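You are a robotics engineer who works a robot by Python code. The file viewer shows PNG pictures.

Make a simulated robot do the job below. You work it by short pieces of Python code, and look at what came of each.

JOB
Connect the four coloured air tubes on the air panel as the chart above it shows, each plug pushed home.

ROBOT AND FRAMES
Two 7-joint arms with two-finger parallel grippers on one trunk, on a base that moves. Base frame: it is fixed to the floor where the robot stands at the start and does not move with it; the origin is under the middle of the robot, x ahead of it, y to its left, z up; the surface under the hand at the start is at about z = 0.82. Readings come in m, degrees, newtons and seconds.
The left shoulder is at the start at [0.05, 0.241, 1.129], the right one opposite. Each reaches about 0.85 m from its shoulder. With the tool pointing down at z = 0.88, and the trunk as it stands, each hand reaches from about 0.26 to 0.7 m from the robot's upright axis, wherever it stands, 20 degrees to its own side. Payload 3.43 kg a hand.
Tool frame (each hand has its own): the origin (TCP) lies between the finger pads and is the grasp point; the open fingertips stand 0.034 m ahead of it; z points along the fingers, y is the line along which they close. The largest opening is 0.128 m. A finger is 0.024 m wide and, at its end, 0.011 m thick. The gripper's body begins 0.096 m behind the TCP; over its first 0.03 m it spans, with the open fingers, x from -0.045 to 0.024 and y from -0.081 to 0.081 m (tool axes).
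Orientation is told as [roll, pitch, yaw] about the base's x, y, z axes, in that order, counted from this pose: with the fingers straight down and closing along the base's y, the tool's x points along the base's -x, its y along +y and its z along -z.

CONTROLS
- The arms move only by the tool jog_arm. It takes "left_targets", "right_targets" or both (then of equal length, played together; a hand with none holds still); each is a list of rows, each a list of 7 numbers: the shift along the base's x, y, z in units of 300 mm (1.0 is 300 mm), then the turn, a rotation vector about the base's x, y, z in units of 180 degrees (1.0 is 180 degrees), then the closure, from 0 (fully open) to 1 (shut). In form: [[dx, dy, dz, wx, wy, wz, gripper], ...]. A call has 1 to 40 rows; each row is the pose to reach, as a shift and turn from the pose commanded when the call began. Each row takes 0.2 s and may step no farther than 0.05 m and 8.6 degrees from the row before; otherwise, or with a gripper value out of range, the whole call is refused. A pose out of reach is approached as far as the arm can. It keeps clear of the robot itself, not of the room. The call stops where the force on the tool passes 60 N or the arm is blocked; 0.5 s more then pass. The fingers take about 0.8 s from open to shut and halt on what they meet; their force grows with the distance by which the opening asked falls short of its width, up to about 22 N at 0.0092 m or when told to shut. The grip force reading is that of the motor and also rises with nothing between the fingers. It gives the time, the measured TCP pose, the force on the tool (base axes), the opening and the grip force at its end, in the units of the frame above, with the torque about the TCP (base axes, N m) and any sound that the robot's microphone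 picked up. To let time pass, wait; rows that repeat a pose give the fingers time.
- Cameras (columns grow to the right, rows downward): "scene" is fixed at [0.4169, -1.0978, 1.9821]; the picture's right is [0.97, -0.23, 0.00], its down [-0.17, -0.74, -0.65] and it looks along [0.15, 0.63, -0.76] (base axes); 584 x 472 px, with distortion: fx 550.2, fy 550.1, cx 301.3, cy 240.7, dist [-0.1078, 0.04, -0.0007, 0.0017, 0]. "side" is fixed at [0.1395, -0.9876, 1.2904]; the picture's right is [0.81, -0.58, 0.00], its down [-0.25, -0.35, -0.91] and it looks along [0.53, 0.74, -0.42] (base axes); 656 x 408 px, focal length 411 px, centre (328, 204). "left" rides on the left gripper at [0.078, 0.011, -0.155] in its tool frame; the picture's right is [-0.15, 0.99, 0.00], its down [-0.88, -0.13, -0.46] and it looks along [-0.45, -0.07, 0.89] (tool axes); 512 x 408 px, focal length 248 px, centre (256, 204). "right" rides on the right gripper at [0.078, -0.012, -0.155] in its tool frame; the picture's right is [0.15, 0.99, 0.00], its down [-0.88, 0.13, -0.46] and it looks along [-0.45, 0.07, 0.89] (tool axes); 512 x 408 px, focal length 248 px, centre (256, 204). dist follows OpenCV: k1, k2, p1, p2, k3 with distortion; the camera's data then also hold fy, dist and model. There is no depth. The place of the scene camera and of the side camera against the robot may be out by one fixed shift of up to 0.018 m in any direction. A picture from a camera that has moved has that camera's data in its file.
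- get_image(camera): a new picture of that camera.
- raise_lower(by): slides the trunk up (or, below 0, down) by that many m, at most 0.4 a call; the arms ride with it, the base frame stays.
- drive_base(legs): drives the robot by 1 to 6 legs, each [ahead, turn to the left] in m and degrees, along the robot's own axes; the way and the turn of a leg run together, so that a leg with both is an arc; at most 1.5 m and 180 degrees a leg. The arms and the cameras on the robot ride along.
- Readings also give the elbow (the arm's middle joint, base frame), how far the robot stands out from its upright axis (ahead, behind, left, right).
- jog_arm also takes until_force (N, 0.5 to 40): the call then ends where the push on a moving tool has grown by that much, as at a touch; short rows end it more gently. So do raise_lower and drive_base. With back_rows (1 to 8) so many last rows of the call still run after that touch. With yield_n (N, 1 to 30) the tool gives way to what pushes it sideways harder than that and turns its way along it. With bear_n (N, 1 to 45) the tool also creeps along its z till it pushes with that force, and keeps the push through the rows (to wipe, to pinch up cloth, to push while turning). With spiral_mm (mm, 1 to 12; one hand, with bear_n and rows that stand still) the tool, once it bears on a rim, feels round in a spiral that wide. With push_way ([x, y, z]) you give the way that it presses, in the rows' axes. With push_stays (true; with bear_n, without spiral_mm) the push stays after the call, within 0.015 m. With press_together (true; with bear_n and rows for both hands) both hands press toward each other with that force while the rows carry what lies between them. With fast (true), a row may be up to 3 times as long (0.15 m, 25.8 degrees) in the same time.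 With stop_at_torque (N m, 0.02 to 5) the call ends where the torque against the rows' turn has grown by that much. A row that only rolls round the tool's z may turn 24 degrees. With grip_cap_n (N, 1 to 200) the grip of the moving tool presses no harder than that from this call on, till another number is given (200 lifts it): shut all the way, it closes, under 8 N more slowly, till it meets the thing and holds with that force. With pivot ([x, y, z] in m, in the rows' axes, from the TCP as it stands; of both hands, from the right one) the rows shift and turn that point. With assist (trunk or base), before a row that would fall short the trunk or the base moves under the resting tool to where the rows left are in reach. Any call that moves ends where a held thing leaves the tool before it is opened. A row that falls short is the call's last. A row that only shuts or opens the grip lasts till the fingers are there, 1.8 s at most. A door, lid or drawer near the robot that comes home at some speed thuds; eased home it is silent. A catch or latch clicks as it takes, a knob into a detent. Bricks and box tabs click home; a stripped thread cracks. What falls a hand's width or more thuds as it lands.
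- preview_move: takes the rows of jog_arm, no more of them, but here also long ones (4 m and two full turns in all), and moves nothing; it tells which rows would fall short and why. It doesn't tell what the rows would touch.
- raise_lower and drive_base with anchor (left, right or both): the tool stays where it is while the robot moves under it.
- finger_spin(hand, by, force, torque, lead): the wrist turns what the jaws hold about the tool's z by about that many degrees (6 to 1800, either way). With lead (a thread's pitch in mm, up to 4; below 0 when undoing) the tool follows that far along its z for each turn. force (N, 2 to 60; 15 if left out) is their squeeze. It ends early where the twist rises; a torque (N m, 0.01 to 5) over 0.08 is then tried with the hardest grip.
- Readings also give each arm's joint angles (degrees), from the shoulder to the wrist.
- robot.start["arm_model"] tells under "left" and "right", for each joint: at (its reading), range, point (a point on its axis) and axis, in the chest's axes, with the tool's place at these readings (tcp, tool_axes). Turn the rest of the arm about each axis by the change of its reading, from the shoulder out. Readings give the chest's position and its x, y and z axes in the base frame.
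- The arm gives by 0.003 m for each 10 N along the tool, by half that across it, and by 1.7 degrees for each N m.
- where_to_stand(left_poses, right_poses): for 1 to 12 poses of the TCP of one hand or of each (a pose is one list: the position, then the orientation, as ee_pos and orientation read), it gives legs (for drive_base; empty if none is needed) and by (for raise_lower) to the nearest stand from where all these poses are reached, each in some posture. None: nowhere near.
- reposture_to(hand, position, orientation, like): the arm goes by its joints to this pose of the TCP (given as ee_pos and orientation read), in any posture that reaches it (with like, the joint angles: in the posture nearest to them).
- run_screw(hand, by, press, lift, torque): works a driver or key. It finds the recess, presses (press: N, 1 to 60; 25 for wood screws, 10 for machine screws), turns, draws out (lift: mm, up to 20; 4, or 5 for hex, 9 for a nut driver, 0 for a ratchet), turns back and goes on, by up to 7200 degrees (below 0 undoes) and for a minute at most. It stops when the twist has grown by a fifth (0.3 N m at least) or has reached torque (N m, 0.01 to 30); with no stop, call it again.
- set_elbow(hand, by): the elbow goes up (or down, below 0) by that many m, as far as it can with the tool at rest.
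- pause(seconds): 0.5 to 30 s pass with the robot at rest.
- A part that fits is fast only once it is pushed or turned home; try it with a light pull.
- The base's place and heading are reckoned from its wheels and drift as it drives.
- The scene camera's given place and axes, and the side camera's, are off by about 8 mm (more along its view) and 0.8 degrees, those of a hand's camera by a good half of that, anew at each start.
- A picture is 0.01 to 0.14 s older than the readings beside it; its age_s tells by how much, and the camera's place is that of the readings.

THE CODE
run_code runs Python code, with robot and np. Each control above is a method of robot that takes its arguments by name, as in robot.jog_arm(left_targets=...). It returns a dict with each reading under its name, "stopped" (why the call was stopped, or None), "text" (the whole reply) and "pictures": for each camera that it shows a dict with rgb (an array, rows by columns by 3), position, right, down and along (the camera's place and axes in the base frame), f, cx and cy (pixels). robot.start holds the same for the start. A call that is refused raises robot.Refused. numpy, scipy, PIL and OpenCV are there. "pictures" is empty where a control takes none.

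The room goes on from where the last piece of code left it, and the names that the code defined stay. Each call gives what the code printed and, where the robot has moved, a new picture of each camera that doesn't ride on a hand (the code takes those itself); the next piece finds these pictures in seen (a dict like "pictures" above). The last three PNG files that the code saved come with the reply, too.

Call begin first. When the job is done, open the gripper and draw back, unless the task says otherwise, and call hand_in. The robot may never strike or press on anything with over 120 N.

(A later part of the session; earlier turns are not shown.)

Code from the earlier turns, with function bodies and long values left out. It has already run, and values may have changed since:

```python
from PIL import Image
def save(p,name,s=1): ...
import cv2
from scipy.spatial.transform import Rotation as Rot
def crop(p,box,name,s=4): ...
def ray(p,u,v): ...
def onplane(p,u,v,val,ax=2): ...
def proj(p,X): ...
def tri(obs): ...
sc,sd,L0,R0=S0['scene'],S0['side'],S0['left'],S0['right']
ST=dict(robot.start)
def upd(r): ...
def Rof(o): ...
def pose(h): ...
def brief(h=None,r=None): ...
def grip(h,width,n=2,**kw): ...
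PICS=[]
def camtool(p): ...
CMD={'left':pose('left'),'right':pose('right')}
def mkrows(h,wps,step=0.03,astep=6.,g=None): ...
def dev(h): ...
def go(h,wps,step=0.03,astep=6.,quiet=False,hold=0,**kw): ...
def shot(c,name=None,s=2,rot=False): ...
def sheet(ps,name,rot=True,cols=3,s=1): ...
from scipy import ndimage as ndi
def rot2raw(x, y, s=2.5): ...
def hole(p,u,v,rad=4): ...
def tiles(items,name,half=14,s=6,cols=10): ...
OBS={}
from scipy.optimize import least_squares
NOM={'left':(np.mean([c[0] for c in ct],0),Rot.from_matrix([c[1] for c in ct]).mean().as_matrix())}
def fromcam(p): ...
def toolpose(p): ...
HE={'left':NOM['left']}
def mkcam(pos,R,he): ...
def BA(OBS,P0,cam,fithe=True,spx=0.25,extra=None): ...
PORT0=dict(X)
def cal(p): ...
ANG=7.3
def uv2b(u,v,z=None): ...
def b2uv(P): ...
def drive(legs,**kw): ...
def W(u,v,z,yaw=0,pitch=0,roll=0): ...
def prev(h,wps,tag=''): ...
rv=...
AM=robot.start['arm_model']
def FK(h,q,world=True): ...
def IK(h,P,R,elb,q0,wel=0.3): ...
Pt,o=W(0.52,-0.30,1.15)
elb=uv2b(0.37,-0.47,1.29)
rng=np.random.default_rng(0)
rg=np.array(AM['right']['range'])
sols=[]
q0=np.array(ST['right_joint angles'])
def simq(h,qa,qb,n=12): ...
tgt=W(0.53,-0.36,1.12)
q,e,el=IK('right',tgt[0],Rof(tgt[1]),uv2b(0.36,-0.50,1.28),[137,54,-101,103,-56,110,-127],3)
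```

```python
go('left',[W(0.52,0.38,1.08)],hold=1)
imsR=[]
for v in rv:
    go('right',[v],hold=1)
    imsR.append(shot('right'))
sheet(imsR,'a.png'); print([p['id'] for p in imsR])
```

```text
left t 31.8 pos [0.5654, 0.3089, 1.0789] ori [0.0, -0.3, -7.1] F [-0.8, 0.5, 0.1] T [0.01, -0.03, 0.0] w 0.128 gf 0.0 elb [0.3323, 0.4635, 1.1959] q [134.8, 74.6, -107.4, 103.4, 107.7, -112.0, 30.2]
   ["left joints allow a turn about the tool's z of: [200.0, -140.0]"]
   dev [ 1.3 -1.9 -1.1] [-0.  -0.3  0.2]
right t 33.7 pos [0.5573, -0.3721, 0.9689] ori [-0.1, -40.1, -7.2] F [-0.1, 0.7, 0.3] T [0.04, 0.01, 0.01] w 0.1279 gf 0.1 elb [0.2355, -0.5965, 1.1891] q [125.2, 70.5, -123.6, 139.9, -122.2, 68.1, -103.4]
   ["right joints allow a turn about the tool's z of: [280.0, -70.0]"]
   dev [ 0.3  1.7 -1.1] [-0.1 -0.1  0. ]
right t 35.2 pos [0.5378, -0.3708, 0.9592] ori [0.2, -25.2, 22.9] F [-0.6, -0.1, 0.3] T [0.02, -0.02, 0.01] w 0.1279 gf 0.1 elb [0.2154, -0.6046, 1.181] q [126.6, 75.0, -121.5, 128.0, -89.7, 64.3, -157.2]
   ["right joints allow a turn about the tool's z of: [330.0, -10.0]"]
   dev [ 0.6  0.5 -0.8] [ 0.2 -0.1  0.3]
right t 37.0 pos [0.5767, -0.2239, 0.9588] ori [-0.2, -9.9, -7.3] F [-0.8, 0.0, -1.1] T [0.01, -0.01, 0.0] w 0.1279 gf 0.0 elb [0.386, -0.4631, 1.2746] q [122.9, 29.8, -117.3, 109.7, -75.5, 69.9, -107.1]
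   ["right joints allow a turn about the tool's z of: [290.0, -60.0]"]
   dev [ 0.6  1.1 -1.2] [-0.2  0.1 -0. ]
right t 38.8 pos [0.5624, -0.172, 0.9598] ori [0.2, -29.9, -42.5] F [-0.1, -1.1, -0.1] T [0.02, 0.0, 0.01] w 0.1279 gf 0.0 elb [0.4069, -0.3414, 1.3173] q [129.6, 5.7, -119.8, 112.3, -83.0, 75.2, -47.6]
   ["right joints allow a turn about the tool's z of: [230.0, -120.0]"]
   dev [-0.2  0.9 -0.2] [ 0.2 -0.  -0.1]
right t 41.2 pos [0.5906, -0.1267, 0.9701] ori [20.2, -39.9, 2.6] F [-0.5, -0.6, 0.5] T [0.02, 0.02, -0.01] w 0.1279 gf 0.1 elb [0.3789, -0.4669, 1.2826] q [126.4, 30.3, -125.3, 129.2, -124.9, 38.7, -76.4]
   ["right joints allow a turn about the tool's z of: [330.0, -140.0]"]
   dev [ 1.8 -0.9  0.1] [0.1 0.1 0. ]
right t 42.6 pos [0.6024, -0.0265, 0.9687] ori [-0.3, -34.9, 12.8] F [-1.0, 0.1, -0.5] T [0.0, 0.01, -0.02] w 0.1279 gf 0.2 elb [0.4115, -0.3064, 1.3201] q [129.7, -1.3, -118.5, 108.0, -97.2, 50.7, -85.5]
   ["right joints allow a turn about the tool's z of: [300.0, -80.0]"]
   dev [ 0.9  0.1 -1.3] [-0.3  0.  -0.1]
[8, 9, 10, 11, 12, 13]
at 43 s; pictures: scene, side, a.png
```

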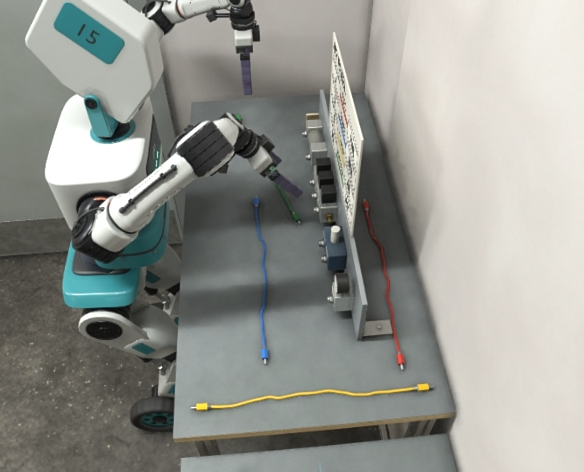

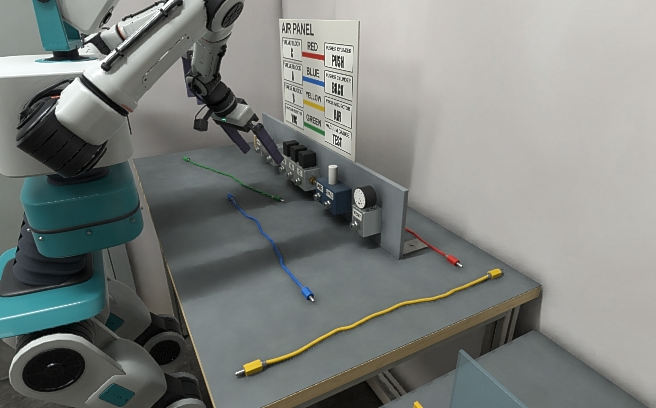

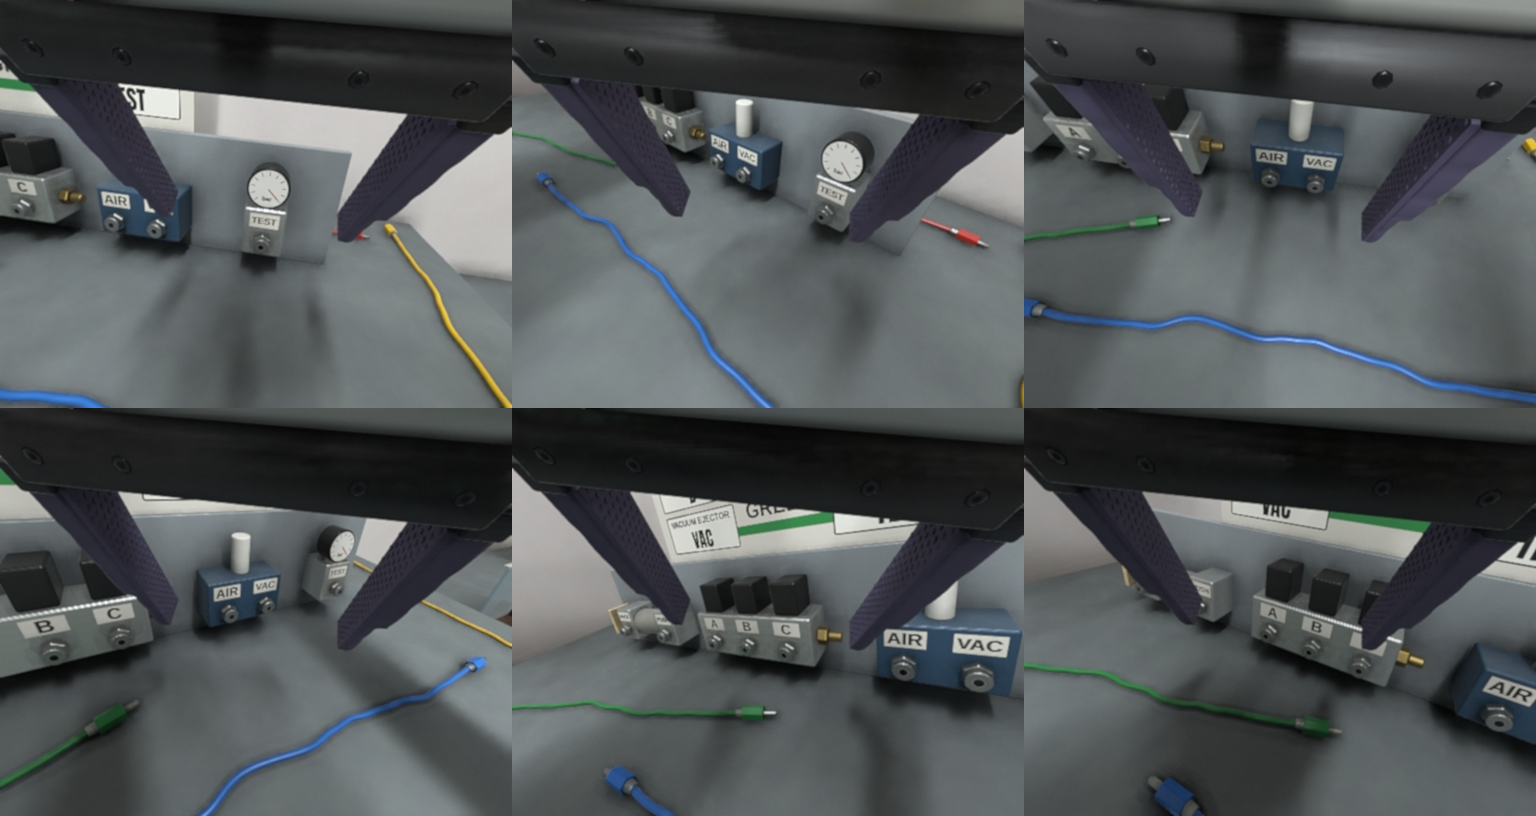

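```python
ct=[camtool(p) for p in [R0]+imsR]
NOM['right']=(np.mean([c[0] for c in ct],0),Rot.from_matrix([c[1] for c in ct]).mean().as_matrix()); print(NOM['right'])
HE['right']=NOM['right']
manR={8:{'C':(21,209),'AIR':(111,226),'VAC':(155,231),'TEST':(261,245)},
9:{'C':(152,137),'AIR':(203,164),'VAC':(230,177),'TEST':(307,215)},
10:{'A':(54,153),'AIR':(245,181),'VAC':(291,187)},
11:{'B':(52,247),'C':(122,231),'AIR':(230,208),'VAC':(270,200),'TEST':(340,182)},
12:{'BACK':(111,221),'PUSH':(147,227),'A':(199,235),'B':(232,240),'C':(272,246),'AIR':(390,263),'VAC':(467,275)},
13:{'A':(242,227),'B':(285,243),'C':(334,261),'AIR':(475,314)}}
OBR={}
for i,m in manR.items():
    for k,(x,y) in m.items():
        h=hole(PICS[i],512-x,408-y,2); OBR[(i,k)]=h[:2]
        print(i,k,np.round(proj(cal(PICS[i]),PORT0[k])-h[:2],1),end='; ')
tiles([(PICS[i],*uv,f'{i}{k}') for (i,k),uv in OBR.items()],'a.png',cols=8)
```

```text
(array([ 0.077 , -0.0116, -0.1555]), array([[ 0.1466, -0.8805, -0.4508],
       [ 0.9892,  0.1301,  0.0677],
       [-0.001 , -0.4559,  0.8901]]))
8 C [-11.8  -7. ]; 8 AIR [-4.2 -6.4]; 8 VAC [-2.7 -6.1]; 8 TEST [-2.7 -5.2]; 9 C [-2.8 -6.9]; 9 AIR [-2.3 -6.6]; 9 VAC [-1.2 -6.5]; 9 TEST [-2.6 -6.7]; 10 A [ -7.9 -11.1]; 10 AIR [ 0.6 -7.8]; 10 VAC [ 2.4 -7.3]; 11 B [-4.  -6.4]; 11 C [ -2.  -15.2]; 11 AIR [ 0.8 -7.1]; 11 VAC [ 1.6 -6.7]; 11 TEST [ 2.8 -5.7]; 12 BACK [ -5.1 -14.3]; 12 PUSH [-9.4 -8.8]; 12 A [-1.2 -6.4]; 12 B [-0.2 -6.5]; 12 C [ 1.2 -6.3]; 12 AIR [ 6.2 -5.8]; 12 VAC [12.5 -5.2]; 13 A [ 1.3 -5.8]; 13 B [ 2.4 -5.3]; 13 C [ 4.1 -4.3]; 13 AIR [10. -2.];
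at 43 s; pictures: a.png
```

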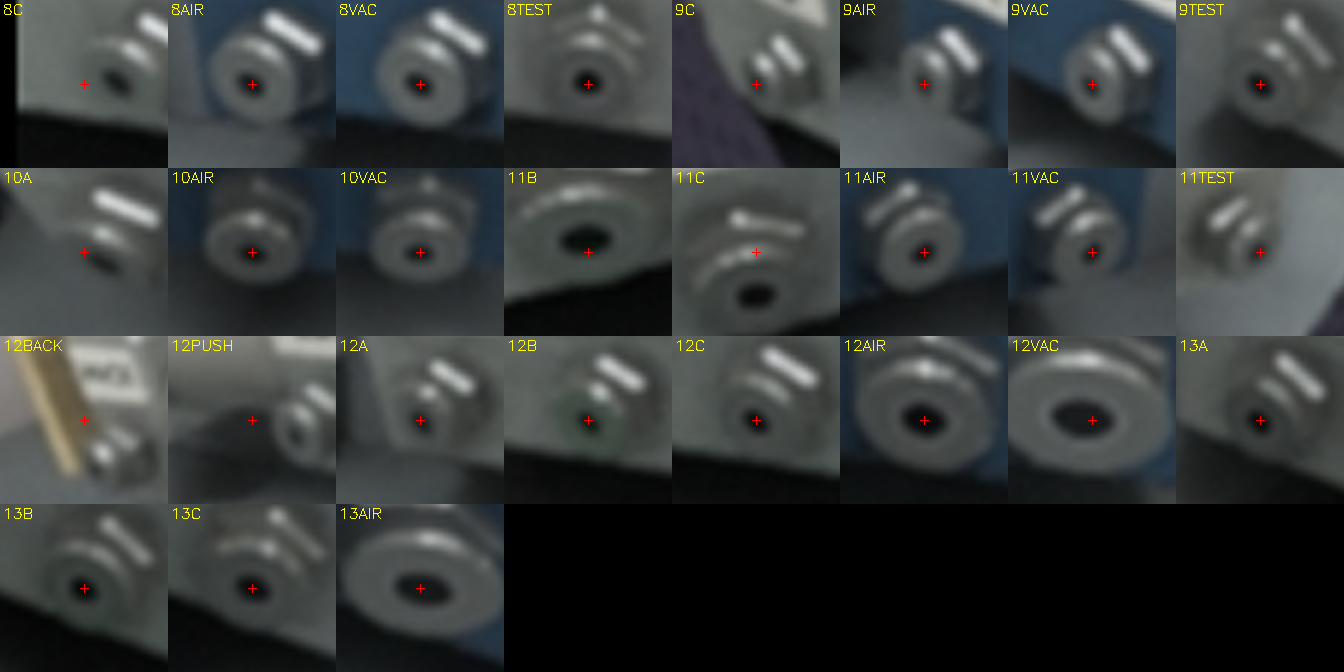

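```python
def hole2(p,u,v,rad=3):
    h=hole(p,u,v,rad)
    if h is None: return None
    u,v,st=h
    g=p['rgb'].astype(float).mean(2); i,j=int(v),int(u); R_=8
    if i<R_ or j<R_ or i>407-R_ or j>511-R_: return None
    w=ndi.zoom(g[i-R_:i+R_+1,j-R_:j+R_+1],4,order=1,grid_mode=True,mode='nearest')
    c=(int((v-(i-R_))*4),int((u-(j-R_))*4)); lo=w[c[0]-2:c[0]+3,c[1]-2:c[1]+3].min()
    yy,xx=np.indices(w.shape); rr=np.hypot(yy-c[0],xx-c[1])
    hi=np.median(w[(rr>14)&(rr<22)])
    lab,_=ndi.label(w<lo+0.5*(hi-lo)); m=lab==lab[c]
    if lab[c]==0 or m[0].any() or m[-1].any() or m[:,0].any() or m[:,-1].any(): return u,v,st
    wt=m*(lo+0.5*(hi-lo)-w)**0.5 if False else m*1.0
    return j-R_+((xx*wt).sum()/wt.sum()+0.5)/4, i-R_+((yy*wt).sum()/wt.sum()+0.5)/4, st
manR[8]['C']=(26,209); manR[10]['A']=(57,155); manR[11]['C']=(122,238); manR[11]['B']=(52,245)
del manR[12]['BACK'],manR[12]['PUSH']
OBR={}
for i,m in manR.items():
    for k,(x,y) in m.items():
        a=hole(PICS[i],512-x,408-y,2); h=hole2(PICS[i],512-x,408-y,2)
        big=(i,k) in [(11,'B'),(12,'VAC'),(13,'AIR'),(12,'AIR'),(11,'C')]
        OBR[(i,k)]=h[:2] if big else a[:2]
OBR.pop((10,'A'))
tiles([(PICS[i],*uv,f'{i}{k}') for (i,k),uv in OBR.items()],'a.png',cols=8)
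heR,T,XR=BA(OBR,PORT0,'right')
for k in XR: print(k,b2uv(XR[k]),(b2uv(XR[k])-b2uv(PORT0[k]))*1e3)
```

```text
rms px 0.6254699129191247 he [ 0.385  -5.6026  9.204  -0.0031  0.5786 -0.2424] sd [1.2387 0.8575 1.1554 0.1259 0.1781 0.1129]
pose corr rms [0.7638 0.512  0.8496 0.1169 0.0339 0.2345]
A [0.6883 0.0104 0.8814] [1.9004 1.097  1.8758]
AIR [ 0.66   -0.2146  0.8793] [0.7315 1.0253 1.593 ]
B [ 0.6832 -0.0434  0.8809] [1.5062 0.8677 1.7431]
C [ 0.6773 -0.0976  0.8786] [1.0802 0.9198 1.6129]
TEST [ 0.6392 -0.3899  0.8783] [0.9537 0.9841 1.7951]
VAC [ 0.6542 -0.2661  0.8788] [0.7108 1.0354 1.6275]
A [0.6814 0.0978 0.8814] [-0.8577 -6.2019  6.6572]
AIR [ 0.6819 -0.129   0.8793] [-1.7297 -2.9617  4.7333]
B [0.6832 0.0438 0.8809] [ 0.5698 -4.9785  6.335 ]
C [ 0.6842 -0.0108  0.8786] [ 1.5133 -4.4985  3.8175]
TEST [ 0.6836 -0.3056  0.8783] [-2.5092  0.7888  4.8723]
VAC [ 0.6827 -0.1808  0.8788] [-0.7021 -2.7156  3.8019]
at 43 s; pictures: a.png
```

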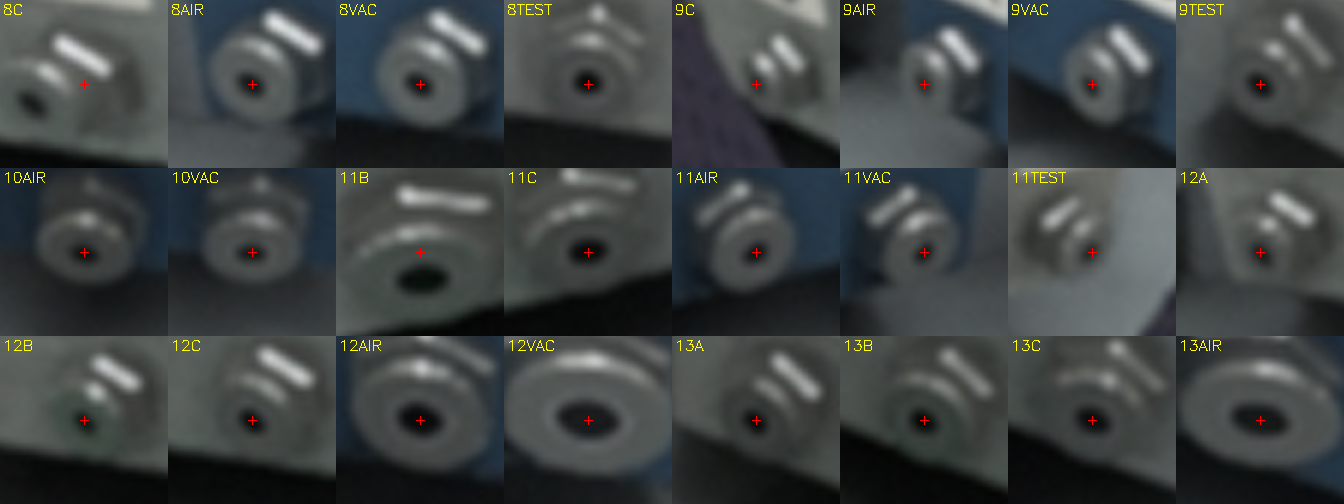

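```python
def hole(p,u,v,rad=4,sig=1.3):
    g=p['rgb'].astype(float).mean(2)
    gs=ndi.gaussian_filter(g,sig)-ndi.gaussian_filter(g,sig*2.5)
    i0,j0=int(v),int(u)
    if not(10<i0<398 and 10<j0<502): return None
    w=gs[i0-rad:i0+rad+1,j0-rad:j0+rad+1]
    i,j=np.unravel_index(w.argmin(),w.shape); i+=i0-rad;j+=j0-rad
    for _ in range(4):
        w=gs[i-1:i+2,j-1:j+2]; a,b=np.unravel_index(w.argmin(),w.shape); i+=a-1;j+=b-1
    dx=0.5*(gs[i,j-1]-gs[i,j+1])/(gs[i,j-1]-2*gs[i,j]+gs[i,j+1]); dy=0.5*(gs[i-1,j]-gs[i+1,j])/(gs[i-1,j]-2*gs[i,j]+gs[i+1,j])
    return j+np.clip(dx,-.6,.6)+0.5,i+np.clip(dy,-.6,.6)+0.5,gs[i,j]
u,v=OBR[(8,'C')]; OBR[(8,'C')]=hole(PICS[8],u+8.5,v-3,2)[:2]
u,v=OBR[(11,'B')]; OBR[(11,'B')]=hole2(PICS[11],u,v-4.5,2)[:2]
tiles([(PICS[i],*uv,f'{i}{k}') for (i,k),uv in OBR.items()],'a.png',cols=8)
heR,T,XR=BA(OBR,PORT0,'right')
for k in XR: print(k,b2uv(XR[k]),(b2uv(XR[k])-b2uv(PORT0[k]))*1e3)
# check on the fingertips
HE['right']=heR
def overlay_fingers(p,w,name,s=5):
    c=mkcam(np.zeros(3),np.eye(3),HE[p['cam']]); out=[]
    for sy in(-1,1):
        uvc=proj(c,[0,sy*(w/2),0.034]); half=35
        M=np.array([[s,0,-(uvc[0]-0.5)*s+half*s-0.5],[0,s,-(uvc[1]-0.5)*s+half*s-0.5]])
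        t=cv2.warpAffine(p['rgb'],M,(2*half*s,2*half*s),flags=cv2.INTER_CUBIC)
        t=np.clip(255*(t/255.)**0.6,0,255).astype(np.uint8)
        for x,dy in [(-.012,0),(.012,0),(.012,.011),(-.012,.011)]:
            q=(proj(c,[x,sy*(w/2+dy),0.034])-uvc)*s+half*s
            cv2.circle(t,(int(q[0]),int(q[1])),2,(255,0,0),-1)
        out.append(t)
    return np.hstack(out)
Image.fromarray(np.vstack([overlay_fingers(PICS[3],0.128,''),overlay_fingers(PICS[10],0.128,'')])).save('b.png')
```

```text
rms px 0.0752803618901576 he [ 0.5478 -1.7917  9.4808  0.5152  0.0545 -0.1187] sd [1.2341 0.8552 1.1532 0.1261 0.1779 0.1127]
pose corr rms [0.2866 0.172  0.2967 0.0264 0.0181 0.0243]
A [0.6867 0.0114 0.8786] [1.8951 1.0871 1.8844]
AIR [ 0.6599 -0.2143  0.8768] [0.7286 1.019  1.5904]
B [ 0.681  -0.0421  0.8777] [1.4965 0.864  1.7492]
C [ 0.6745 -0.0963  0.8772] [1.0707 0.9128 1.61  ]
TEST [ 0.6373 -0.3889  0.8765] [0.9512 0.9707 1.7884]
VAC [ 0.6534 -0.2658  0.8767] [0.7104 1.0257 1.6229]
A [0.6797 0.0986 0.8786] [-2.5214 -5.4073  3.8866]
AIR [ 0.6818 -0.1287  0.8768] [-1.8885 -2.636   2.1538]
B [0.6808 0.0447 0.8777] [-1.758  -4.0321  3.1172]
C [ 0.6813 -0.0098  0.8772] [-1.363  -3.5357  2.365 ]
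TEST [ 0.6816 -0.3047  0.8765] [-4.5653  1.6037  3.0078]
VAC [ 0.6819 -0.1806  0.8767] [-1.5334 -2.5573  1.777 ]
at 43 s; pictures: a.png, b.png
```

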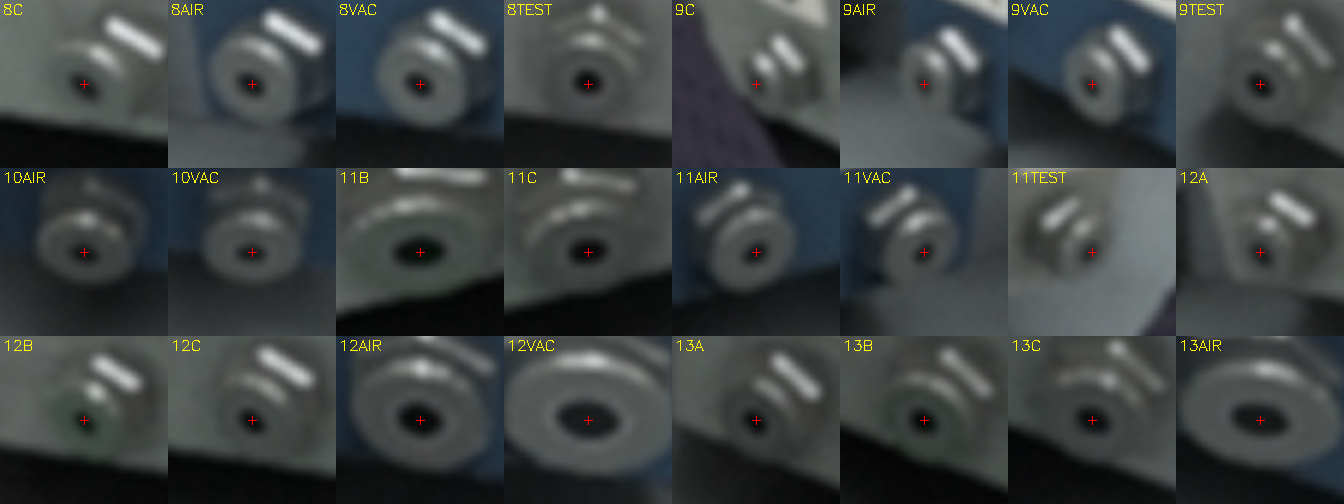

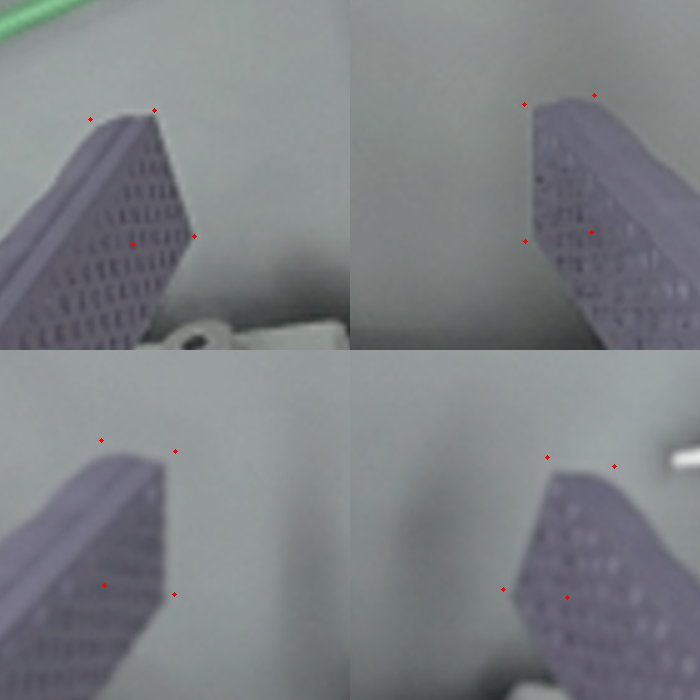

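```python
FO={}
def tipobs(cam,sy,x,obs,tile):
    c=mkcam(np.zeros(3),np.eye(3),HE[cam]); uvc=proj(c,[0,sy*0.064,0.034])
    FO[(cam,sy,x)]=uvc+(np.array(obs)-np.array(tile)*350-175)/5
tipobs('left',-1,1,(155,115),(0,0)); tipobs('left',-1,-1,(193,237),(0,0)); tipobs('left',1,1,(533,107),(1,0)); tipobs('left',1,-1,(533,238),(1,0))
tipobs('right',-1,1,(164,463),(0,1)); tipobs('right',-1,-1,(165,598),(0,1)); tipobs('right',1,1,(553,471),(1,1)); tipobs('right',1,-1,(513,595),(1,1))
ALL={**{(i,k,0):uv for (i,k),uv in OBS.items()},**{(i,k,1):uv for (i,k),uv in OBR.items()}}
def BA2(ALL,spx=0.15):
    ids=sorted({i for i,k,e in ALL}); ks=list(PORT0); ne=max(e for i,k,e in ALL)
    TP={i:toolpose(PICS[i]) for i in ids}
    def unpack(x):
        he={c:(NOM[c][0]+x[6*n:6*n+3]*1e-3, NOM[c][1]@Rot.from_rotvec(np.radians(x[6*n+3:6*n+6])).as_matrix()) for n,c in enumerate(['left','right'])}
        f=x[12:15]; o=15
        X={k:PORT0[k]+x[o+3*n:o+3*n+3]*1e-3 for n,k in enumerate(ks)}; o+=24
        D=[np.zeros(3)]+[x[o+3*n:o+3*n+3] for n in range(ne)]; o+=3*ne
        T={i:(TP[i][0]+x[o+6*n:o+3+6*n]*1e-3,Rot.from_rotvec(np.radians(x[o+3+6*n:o+6+6*n])).as_matrix()@TP[i][1]) for n,i in enumerate(ids)}
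        XE=[{k:Rot.from_euler('z',d[2],degrees=True).apply(X[k]-[0.68,0,0])+[0.68+d[0]*1e-3,d[1]*1e-3,0] for k in ks} for d in D]
        return he,f,XE,D,T,o
    def res(x):
        he,f,XE,D,T,o=unpack(x); C={i:mkcam(*T[i],he[PICS[i]['cam']]) for i in ids}
        r=[(proj(C[i],XE[e][k])-uv)/spx for (i,k,e),uv in ALL.items()]
        for (cam,sy,sx),uv in FO.items():
            r.append((proj(mkcam(np.zeros(3),np.eye(3),he[cam]),[sx*(0.012+f[0]*1e-3),sy*(0.064+f[1]*1e-3),0.034+f[2]*1e-3])-uv)/0.4)
        r+=[f/[0.5,0.3,0.7],x[:3]/[3,3,6],x[3:6]/0.4,x[6:9]/[3,3,6],x[9:12]/0.4]
        r+=[(x[o:].reshape(-1,6)/[.55,.55,.55,.08,.08,.08]).ravel()]
        r+=[d/[10,10,1] for d in D[1:]]
        z=np.array([XE[0][k][2] for k in ks]); r.append((z-z.mean())/0.0002)
        return np.concatenate(r)
    s=least_squares(res,np.zeros(15+24+3*ne+6*len(ids)))
    sd_=np.sqrt(np.diag(np.linalg.inv(s.jac.T@s.jac)))
    he,f,XE,D,T,o=unpack(s.x)
    print('rms px',np.sqrt(np.mean(s.fun[:2*len(ALL)]**2))*spx,'\nhe',s.x[:12],'\nsd',sd_[:12],'f',f,'D',D)
    print('finger res',s.fun[2*len(ALL):][:2*len(FO)]*0.4)
    print('pose corr rms',np.sqrt((s.x[o:].reshape(-1,6)**2).mean(0)))
    return he,XE
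he2,XE=BA2(ALL)
for k in XE[-1]: print(k,b2uv(XE[0][k]),b2uv(XE[-1][k]))
```

```text
rms px 0.07061078855989494 
he [ 3.1222  0.3322 -1.6404 -0.1139 -0.1205  0.1189  1.0125 -1.1735 11.2511  0.5163 -0.0756 -0.1477] 
sd [0.4729 0.4102 0.5223 0.1078 0.0983 0.0624 0.4273 0.3886 0.5384 0.1008 0.0981 0.0704] f [-0.615   0.5608 -0.7068] D [array([0., 0., 0.]), array([ 0.3751, -3.1095, -0.2237])]
finger res [-0.1307  0.23   -0.0692 -0.3199 -0.0963  0.1769  0.0904 -0.0431  0.3868 -0.227   0.1114  0.2894 -0.0237 -0.2096 -0.3969  0.1935]
pose corr rms [0.3457 0.3133 0.5024 0.0455 0.0207 0.0413]
A [0.6819 0.1035 0.8751] [0.6827 0.1005 0.8751]
AIR [ 0.6826 -0.1256  0.8749] [ 0.6826 -0.1287  0.8749]
B [0.6821 0.0485 0.875 ] [0.6827 0.0454 0.875 ]
BACK [0.6818 0.3235 0.8749] [0.6834 0.3204 0.8749]
C [ 0.6822 -0.0065  0.875 ] [ 0.6826 -0.0095  0.875 ]
PUSH [0.6816 0.2133 0.875 ] [0.6829 0.2102 0.875 ]
TEST [ 0.6826 -0.3017  0.875 ] [ 0.6818 -0.3047  0.875 ]
VAC [ 0.6827 -0.1776  0.8751] [ 0.6824 -0.1807  0.8751]
at 43 s; pictures: none, as the robot has not moved
```

```python
HE.update(he2); PORT={k:v.copy() for k,v in XE[-1].items()}
def ortho(p,cu,cv_,half=0.04,res=0.0002,z=0.828,grid=0.01,gam=0.8):
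    c=cal(p); n=int(round(2*half/res))
    uu=cu+half-(np.arange(n)+0.5)*res; vv=cv_+half-(np.arange(n)+0.5)*res
    U,V=np.meshgrid(uu,vv,indexing='ij'); a=np.radians(ANG)
    X=np.stack([U*np.cos(a)+V*np.sin(a),-U*np.sin(a)+V*np.cos(a),np.full_like(U,z)],-1)-c['position']
    d=X@c['along']; x=(X@c['right'])/d; y=(X@c['down'])/d
    if 'dist' in c:
        k1,k2,p1,p2,k3=c['dist']; r2=x*x+y*y; f=1+k1*r2+k2*r2*r2
        x,y=x*f+2*p1*x*y+p2*(r2+2*x*x),y*f+p1*(r2+2*y*y)+2*p2*x*y
    im=cv2.remap(p['rgb'],(c['cx']+c['f']*x-0.5).astype(np.float32),(c['cy']+c['f']*y-0.5).astype(np.float32),cv2.INTER_CUBIC)
    im=np.ascontiguousarray(np.clip(255*(im/255.)**gam,0,255).astype(np.uint8))
    if grid:
        for u in np.arange(np.ceil((cu-half)/grid),(cu+half)/grid)*grid:
            i=int((cu+half-u)/res); cv2.line(im,(0,i),(8,i),(255,255,0),1); cv2.putText(im,'%d'%round(u*1000),(9,i+4),0,0.35,(255,255,0),1)
            for v in np.arange(np.ceil((cv_-half)/grid),(cv_+half)/grid)*grid:
                cv2.circle(im,(int((cv_+half-v)/res),i),1,(255,255,0),-1)
        for v in np.arange(np.ceil((cv_-half)/grid),(cv_+half)/grid)*grid:
            j=int((cv_+half-v)/res); cv2.line(im,(j,0),(j,8),(255,255,0),1); cv2.putText(im,'%d'%round(v*1000),(j-12,20),0,0.35,(255,255,0),1)
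    return im
def out(ims,name,cols=None):
    ims=list(ims); cols=cols or len(ims)
    while len(ims)%cols: ims.append(np.zeros_like(ims[0]))
    Image.fromarray(np.vstack([np.hstack(ims[i:i+cols]) for i in range(0,len(ims),cols)])).save(name)
go('right',[W(0.53,-0.33,1.05,-20)],hold=1)
go('left',[W(0.53,0.16,0.95,60)],hold=1)
p1=shot('left')
go('left',[W(0.53,0.10,0.92,90)],hold=1)
p2=shot('left','b.png',2,True)
out([ortho(p,0.525,0.09) for p in (p1,p2)],'a.png')
```

```text
right t 45.9 pos [0.4832, -0.3944, 1.0513] ori [0.0, -0.2, -27.2] F [-0.7, -0.3, -0.4] T [-0.03, 0.01, 0.01] w 0.1279 gf 0.0 elb [0.2445, -0.573, 1.2573] q [142.4, 60.8, -122.5, 114.0, -62.9, 94.3, -112.4]
   ["right joints allow a turn about the tool's z of: [290.0, -60.0]"]
   dev [-0.6  0.3  1.3] [-0.1 -0.2  0.1]
left t 48.4 pos [0.5467, 0.0901, 0.949] ori [0.2, -0.1, 53.0] F [0.2, 0.4, 0.4] T [0.01, -0.01, 0.01] w 0.128 gf 0.1 elb [0.4416, 0.3671, 1.2429] q [122.2, 46.5, -116.6, 120.1, 108.0, -77.8, 126.4]
   ["left joints allow a turn about the tool's z of: [300.0, -60.0]"]
   dev [ 0.7 -1.3 -1. ] [0.2 0.1 0.3]
left t 49.8 pos [0.5385, 0.0322, 0.92] ori [0.4, -0.2, 82.8] F [1.0, -0.5, 0.3] T [-0.01, -0.01, -0.01] w 0.128 gf 0.1 elb [0.4764, 0.3097, 1.2535] q [119.7, 34.1, -118.5, 117.6, 108.0, -70.4, 163.8]
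   ["left joints allow a turn about the tool's z of: [340.0, -20.0]"]
   dev [0.1 0.4 0. ] [0.2 0.4 0.1]
at 50 s; pictures: scene, side, b.png, a.png
```

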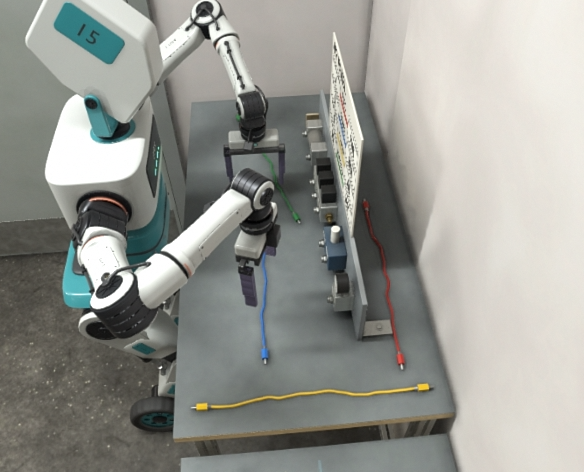

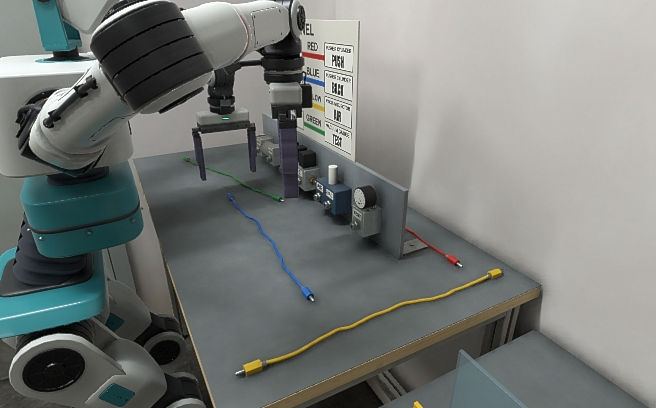

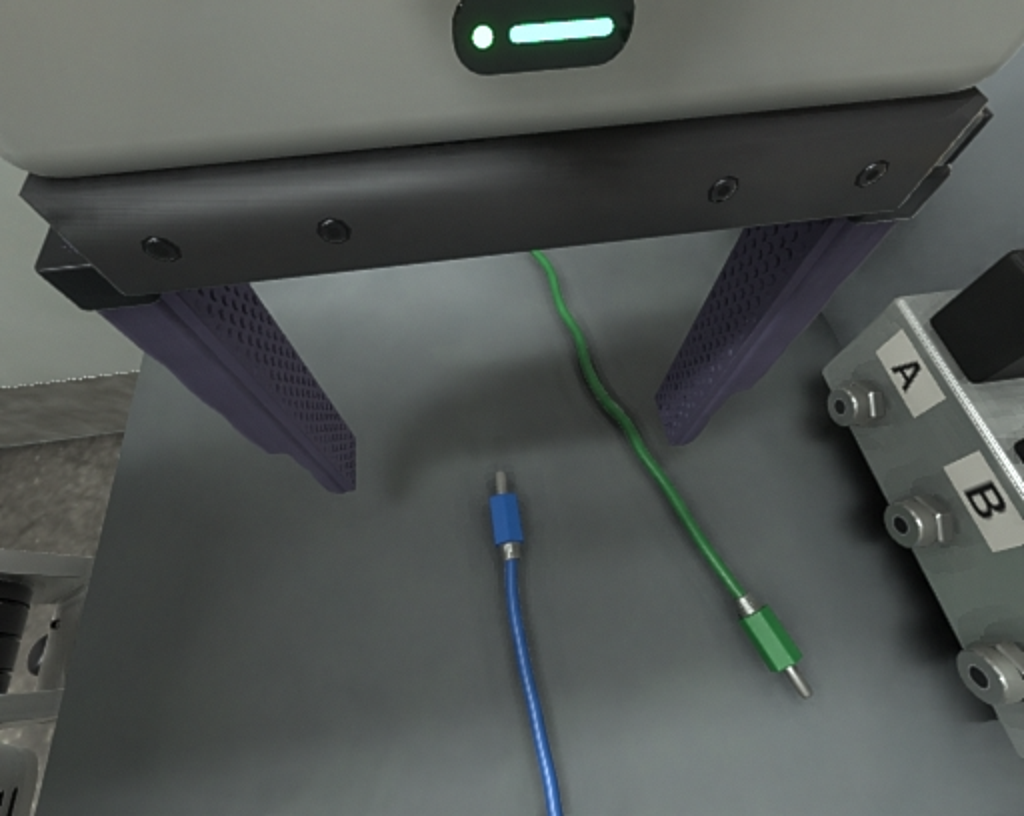

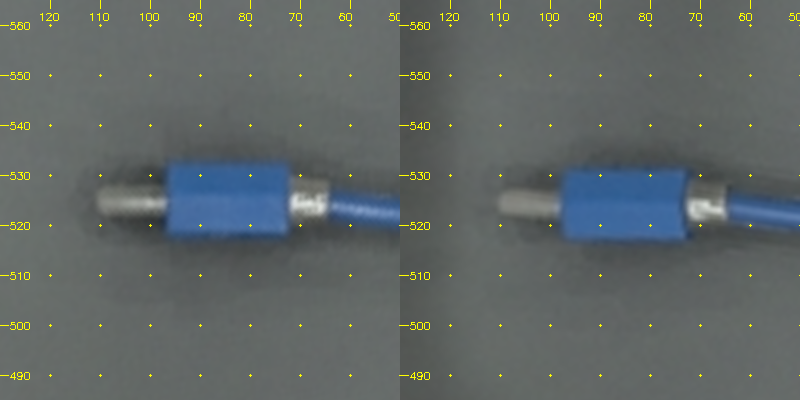

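```python
grip('left',0.04)
go('left',[W(0.5245,0.0815,0.885,90)],hold=1)
p1=shot('left')
go('left',[W(0.5245,0.0815,0.8565,90)],step=0.008,hold=1)
p2=shot('left','b.png',2,True)
out([ortho(p,0.525,0.09) for p in (p1,p2)],'a.png')
```

```text
left t 51.4 pos [0.5385, 0.0318, 0.9202] ori [0.2, -0.2, 82.7] F [0.0, -0.9, 0.6] T [0.03, 0.02, 0.01] w 0.0403 gf 0.0 elb [0.4764, 0.3097, 1.2535] q [119.7, 34.1, -118.4, 117.7, 107.9, -70.3, 163.8]
   ["left joints allow a turn about the tool's z of: [340.0, -20.0]"]
left t 52.2 pos [0.5297, 0.0132, 0.8848] ori [0.4, -0.4, 82.7] F [0.2, -0.2, 0.0] T [0.0, -0.01, 0.01] w 0.0403 gf 0.1 elb [0.4939, 0.2879, 1.2394] q [115.3, 29.6, -119.8, 117.6, 103.4, -66.3, 168.9]
   ["left joints allow a turn about the tool's z of: [340.0, -20.0]"]
   dev [-0.9 -1.  -0.2] [0.4 0.3 0. ]
left t 53.4 pos [0.5307, 0.0147, 0.8563] ori [0.3, -0.1, 82.7] F [0.2, -0.5, 0.2] T [-0.02, -0.02, -0.01] w 0.0403 gf 0.0 elb [0.5023, 0.2795, 1.2266] q [112.6, 28.5, -122.7, 117.2, 99.6, -62.8, 170.1]
   ["left joints allow a turn about the tool's z of: [340.0, 0.0]"]
   dev [ 0.1  0.5 -0.2] [0.1 0.3 0. ]
at 53 s; pictures: scene, side, b.png, a.png
```

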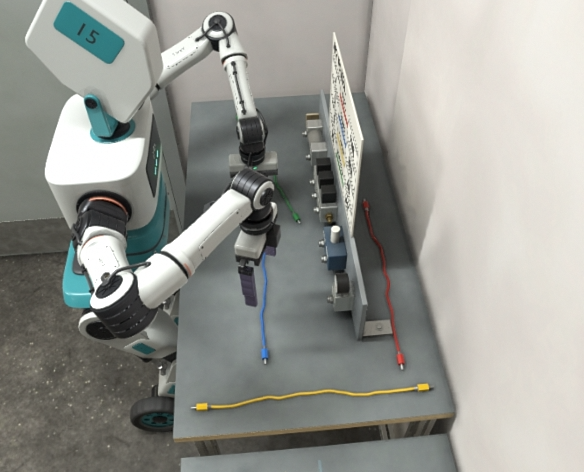

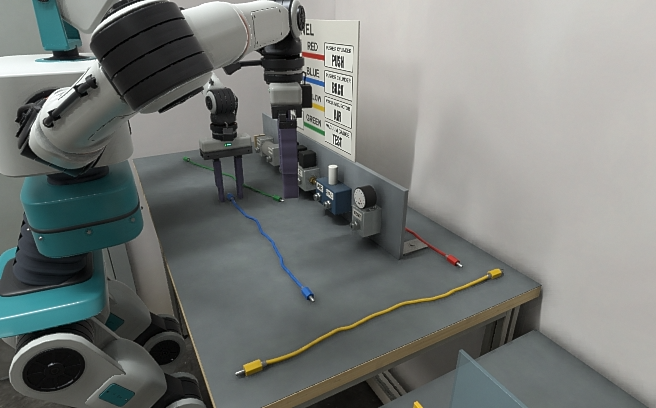

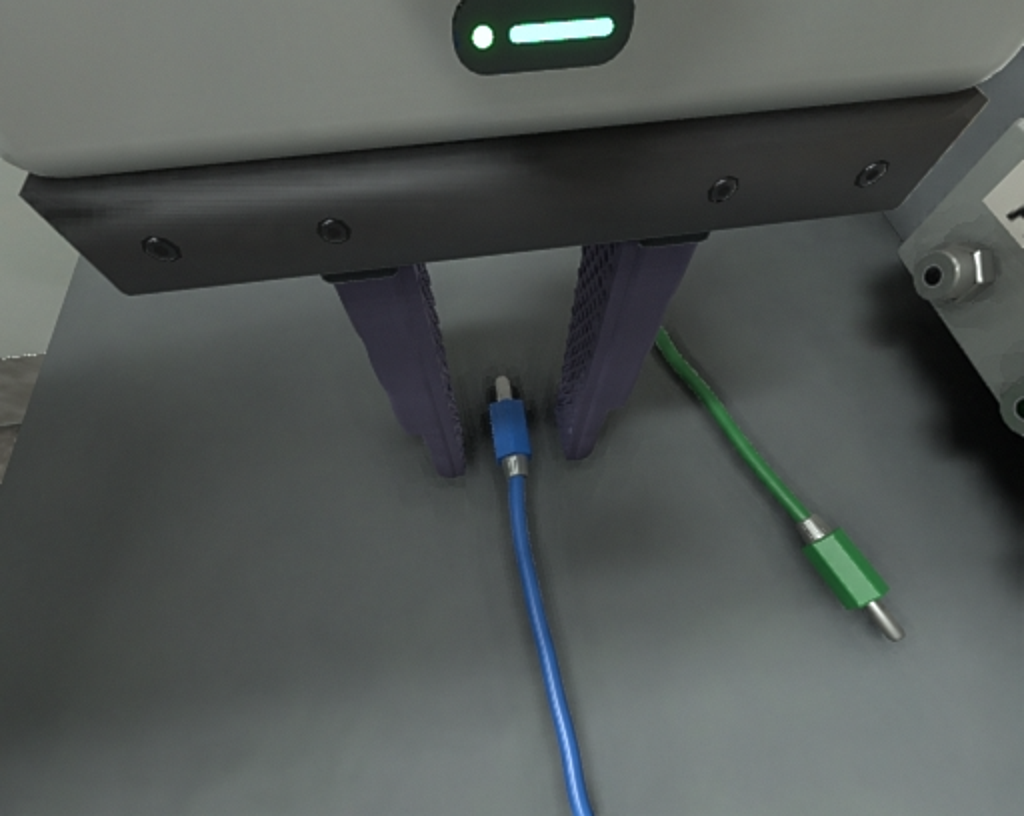

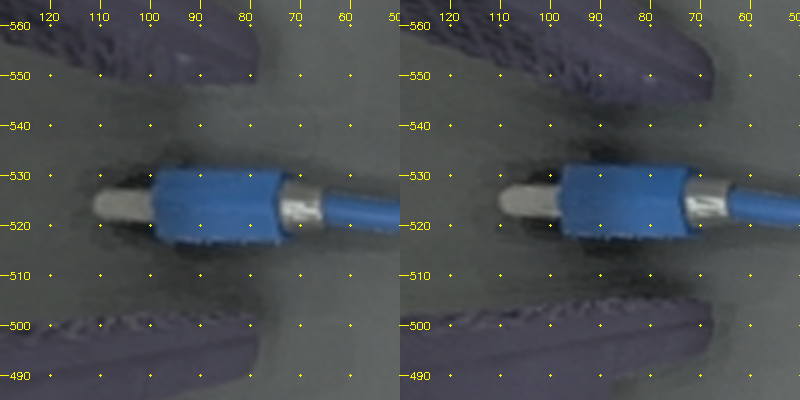

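```python
def zoomhand(p,half=45,s=6,gam=0.75,center=(-0.01,0,0.028)):
    c=mkcam(np.zeros(3),np.eye(3),HE[p['cam']]); uvc=proj(c,center)
    M=np.array([[s,0,-(uvc[0]-0.5)*s+half*s-0.5],[0,s,-(uvc[1]-0.5)*s+half*s-0.5]])
    t=cv2.warpAffine(p['rgb'],M,(2*half*s,2*half*s),flags=cv2.INTER_CUBIC)
    t=np.clip(255*(t/255.)**gam,0,255).astype(np.uint8)
    return np.ascontiguousarray(np.rot90(t,2))
grip('left',0.0,n=1)
pa=shot('left')
go('left',[W(0.5245,0.09,0.90,90)],step=0.015,hold=2)
pb=shot('left')
out([zoomhand(pa),zoomhand(pb)],'a.png')
```

```text
left t 54.2 pos [0.5318, 0.014, 0.8564] ori [0.3, -0.1, 82.7] F [0.2, -0.5, 0.6] T [-0.02, -0.01, 0.01] w 0.0144 gf 22.5 elb [0.5023, 0.2795, 1.2266] q [112.6, 28.5, -122.6, 117.2, 99.6, -62.9, 170.1]
   ["left joints allow a turn about the tool's z of: [340.0, 0.0]"]
left t 55.3 pos [0.5322, 0.0228, 0.8998] ori [0.2, 0.0, 82.7] F [-0.4, -0.3, -0.9] T [0.03, 0.0, -0.02] w 0.0144 gf 22.1 elb [0.4868, 0.2964, 1.2453] q [117.2, 32.1, -119.2, 118.4, 104.9, -67.8, 167.0]
   ["left joints allow a turn about the tool's z of: [340.0, -20.0]"]
   dev [ 0.5  0.2 -0.2] [0.  0.2 0. ]
at 55 s; pictures: scene, side, a.png
```

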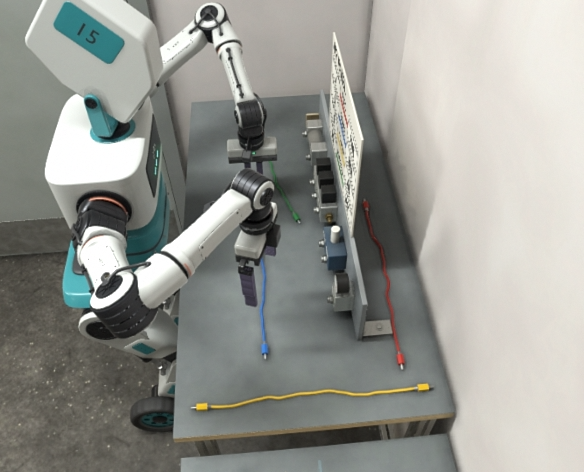

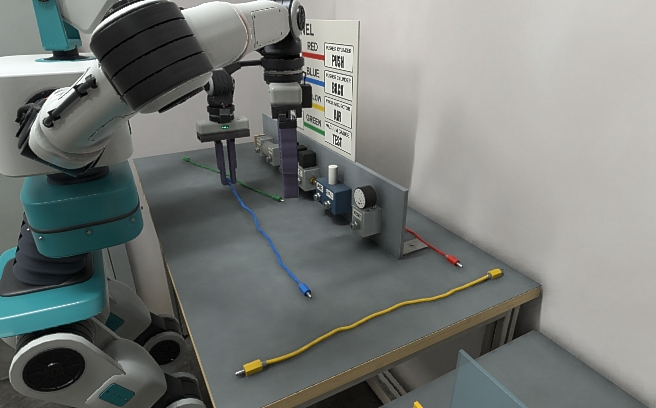

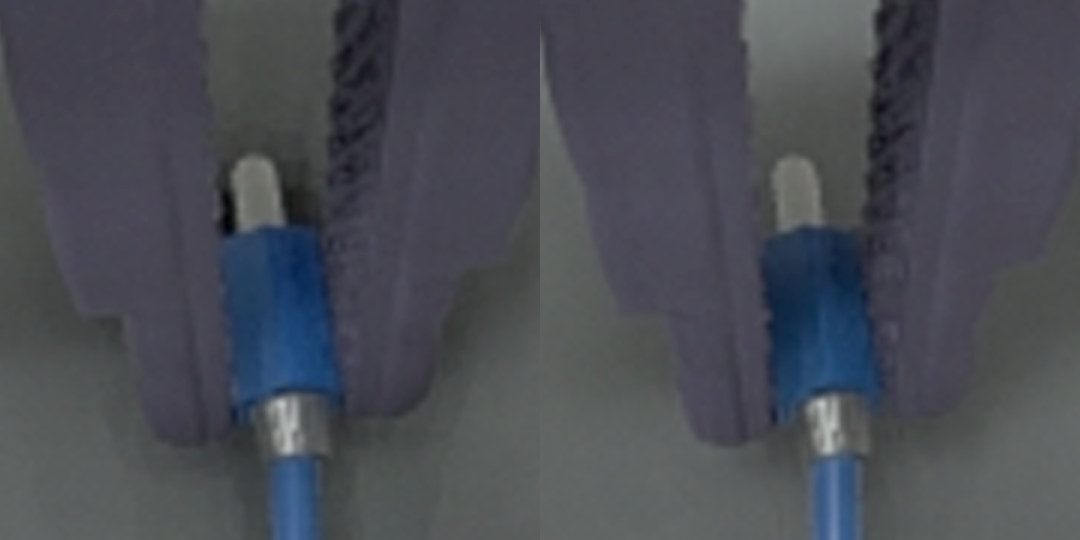

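```python
path=[W(0.46,0.17,0.89,95),W(0.42,0.28,0.89,95),W(0.40,0.41,0.89,90)]
r=prev('left',path+[W(0.40,0.41,0.857,90)])
if 'every row' in r['text']:
    go('left',path,step=0.02,hold=1)
```

```text
every row is in reach
left t 59.5 pos [0.4477, 0.357, 0.8887] ori [0.1, -0.4, 83.0] F [0.4, -0.8, -0.6] T [0.0, -0.01, 0.01] w 0.0144 gf 21.6 elb [0.1809, 0.4834, 1.0728] q [120.4, 111.5, -114.3, 131.9, 84.6, -100.5, 112.2]
   ["left joints allow a turn about the tool's z of: [280.0, -60.0]"]
   dev [-1.2  1.1 -1.3] [0.4 0.  0.3]
at 60 s; pictures: scene, side
```

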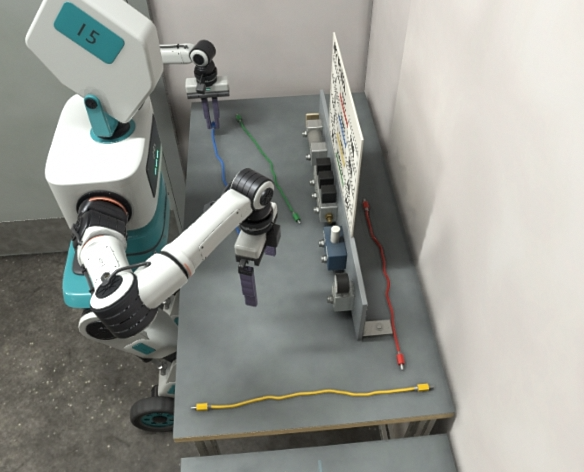

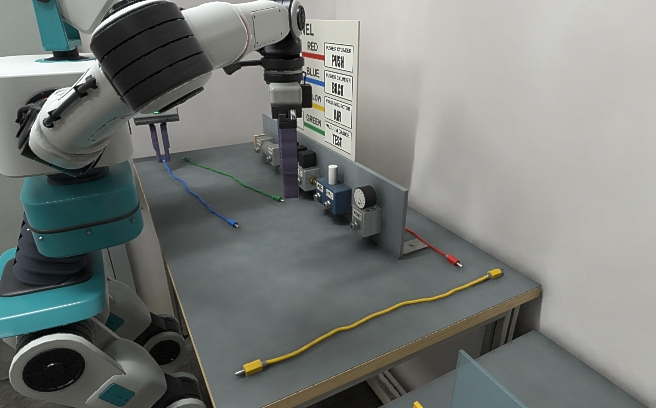

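```python
go('left',[W(0.40,0.415,0.857,90)],step=0.01,hold=1)
grip('left',0.04,n=1)
go('left',[W(0.40,0.415,0.92,90),W(0.47,0.43,0.96,100)],hold=1)
p1=shot('left','b.png',2,True)
c=cal(L0)
for u,v in [(750,90),(742,85),(850,50),(1000,15),(748,105)]: print('floor',b2uv(onplane(c,u/2,v/2,0)))
for u,v in [(1023,170),(902,470),(1000,104)]: print('table',b2uv(onplane(c,u/2,v/2,0.82)))
out([ortho(p1,0.49,0.50)],'a.png')
```

```text
left t 60.8 pos [0.4496, 0.3606, 0.8571] ori [0.2, 0.1, 82.5] F [0.9, -0.8, 0.0] T [-0.01, 0.01, 0.02] w 0.0144 gf 22.4 elb [0.1757, 0.4817, 1.0749] q [117.1, 111.9, -118.4, 130.3, 80.7, -94.1, 109.9]
   ["left joints allow a turn about the tool's z of: [280.0, -60.0]"]
   dev [ 0.1 -0.2  0.1] [-0.1  0.2 -0.2]
left t 61.6 pos [0.4495, 0.3606, 0.8569] ori [0.3, 0.1, 82.5] F [-0.7, 0.2, 0.7] T [-0.03, 0.02, 0.02] w 0.0398 gf 0.0 elb [0.1757, 0.4817, 1.0749] q [117.1, 111.9, -118.5, 130.3, 80.7, -94.1, 109.9]
   ["left joints allow a turn about the tool's z of: [280.0, -60.0]"]
left t 63.3 pos [0.5206, 0.3663, 0.9585] ori [0.3, 0.2, 92.5] F [0.2, 0.6, -0.4] T [0.03, 0.0, 0.04] w 0.0398 gf 0.1 elb [0.2566, 0.4904, 1.1192] q [115.3, 94.5, -100.0, 115.3, 95.3, -104.8, 121.3]
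   ["left joints allow a turn about the tool's z of: [290.0, -50.0]"]
   dev [-0.2 -0.5 -1.5] [-0.2  0.3 -0.2]
Traceback (most recent call last):
  File "code28", line 6, in <module>
    c=cal(L0)
  File "code12", line 4, in cal
    if p['cam'] in HE:
       ~^^^^^^^
KeyError: 'cam'
at 63 s; pictures: scene, side, b.png
```

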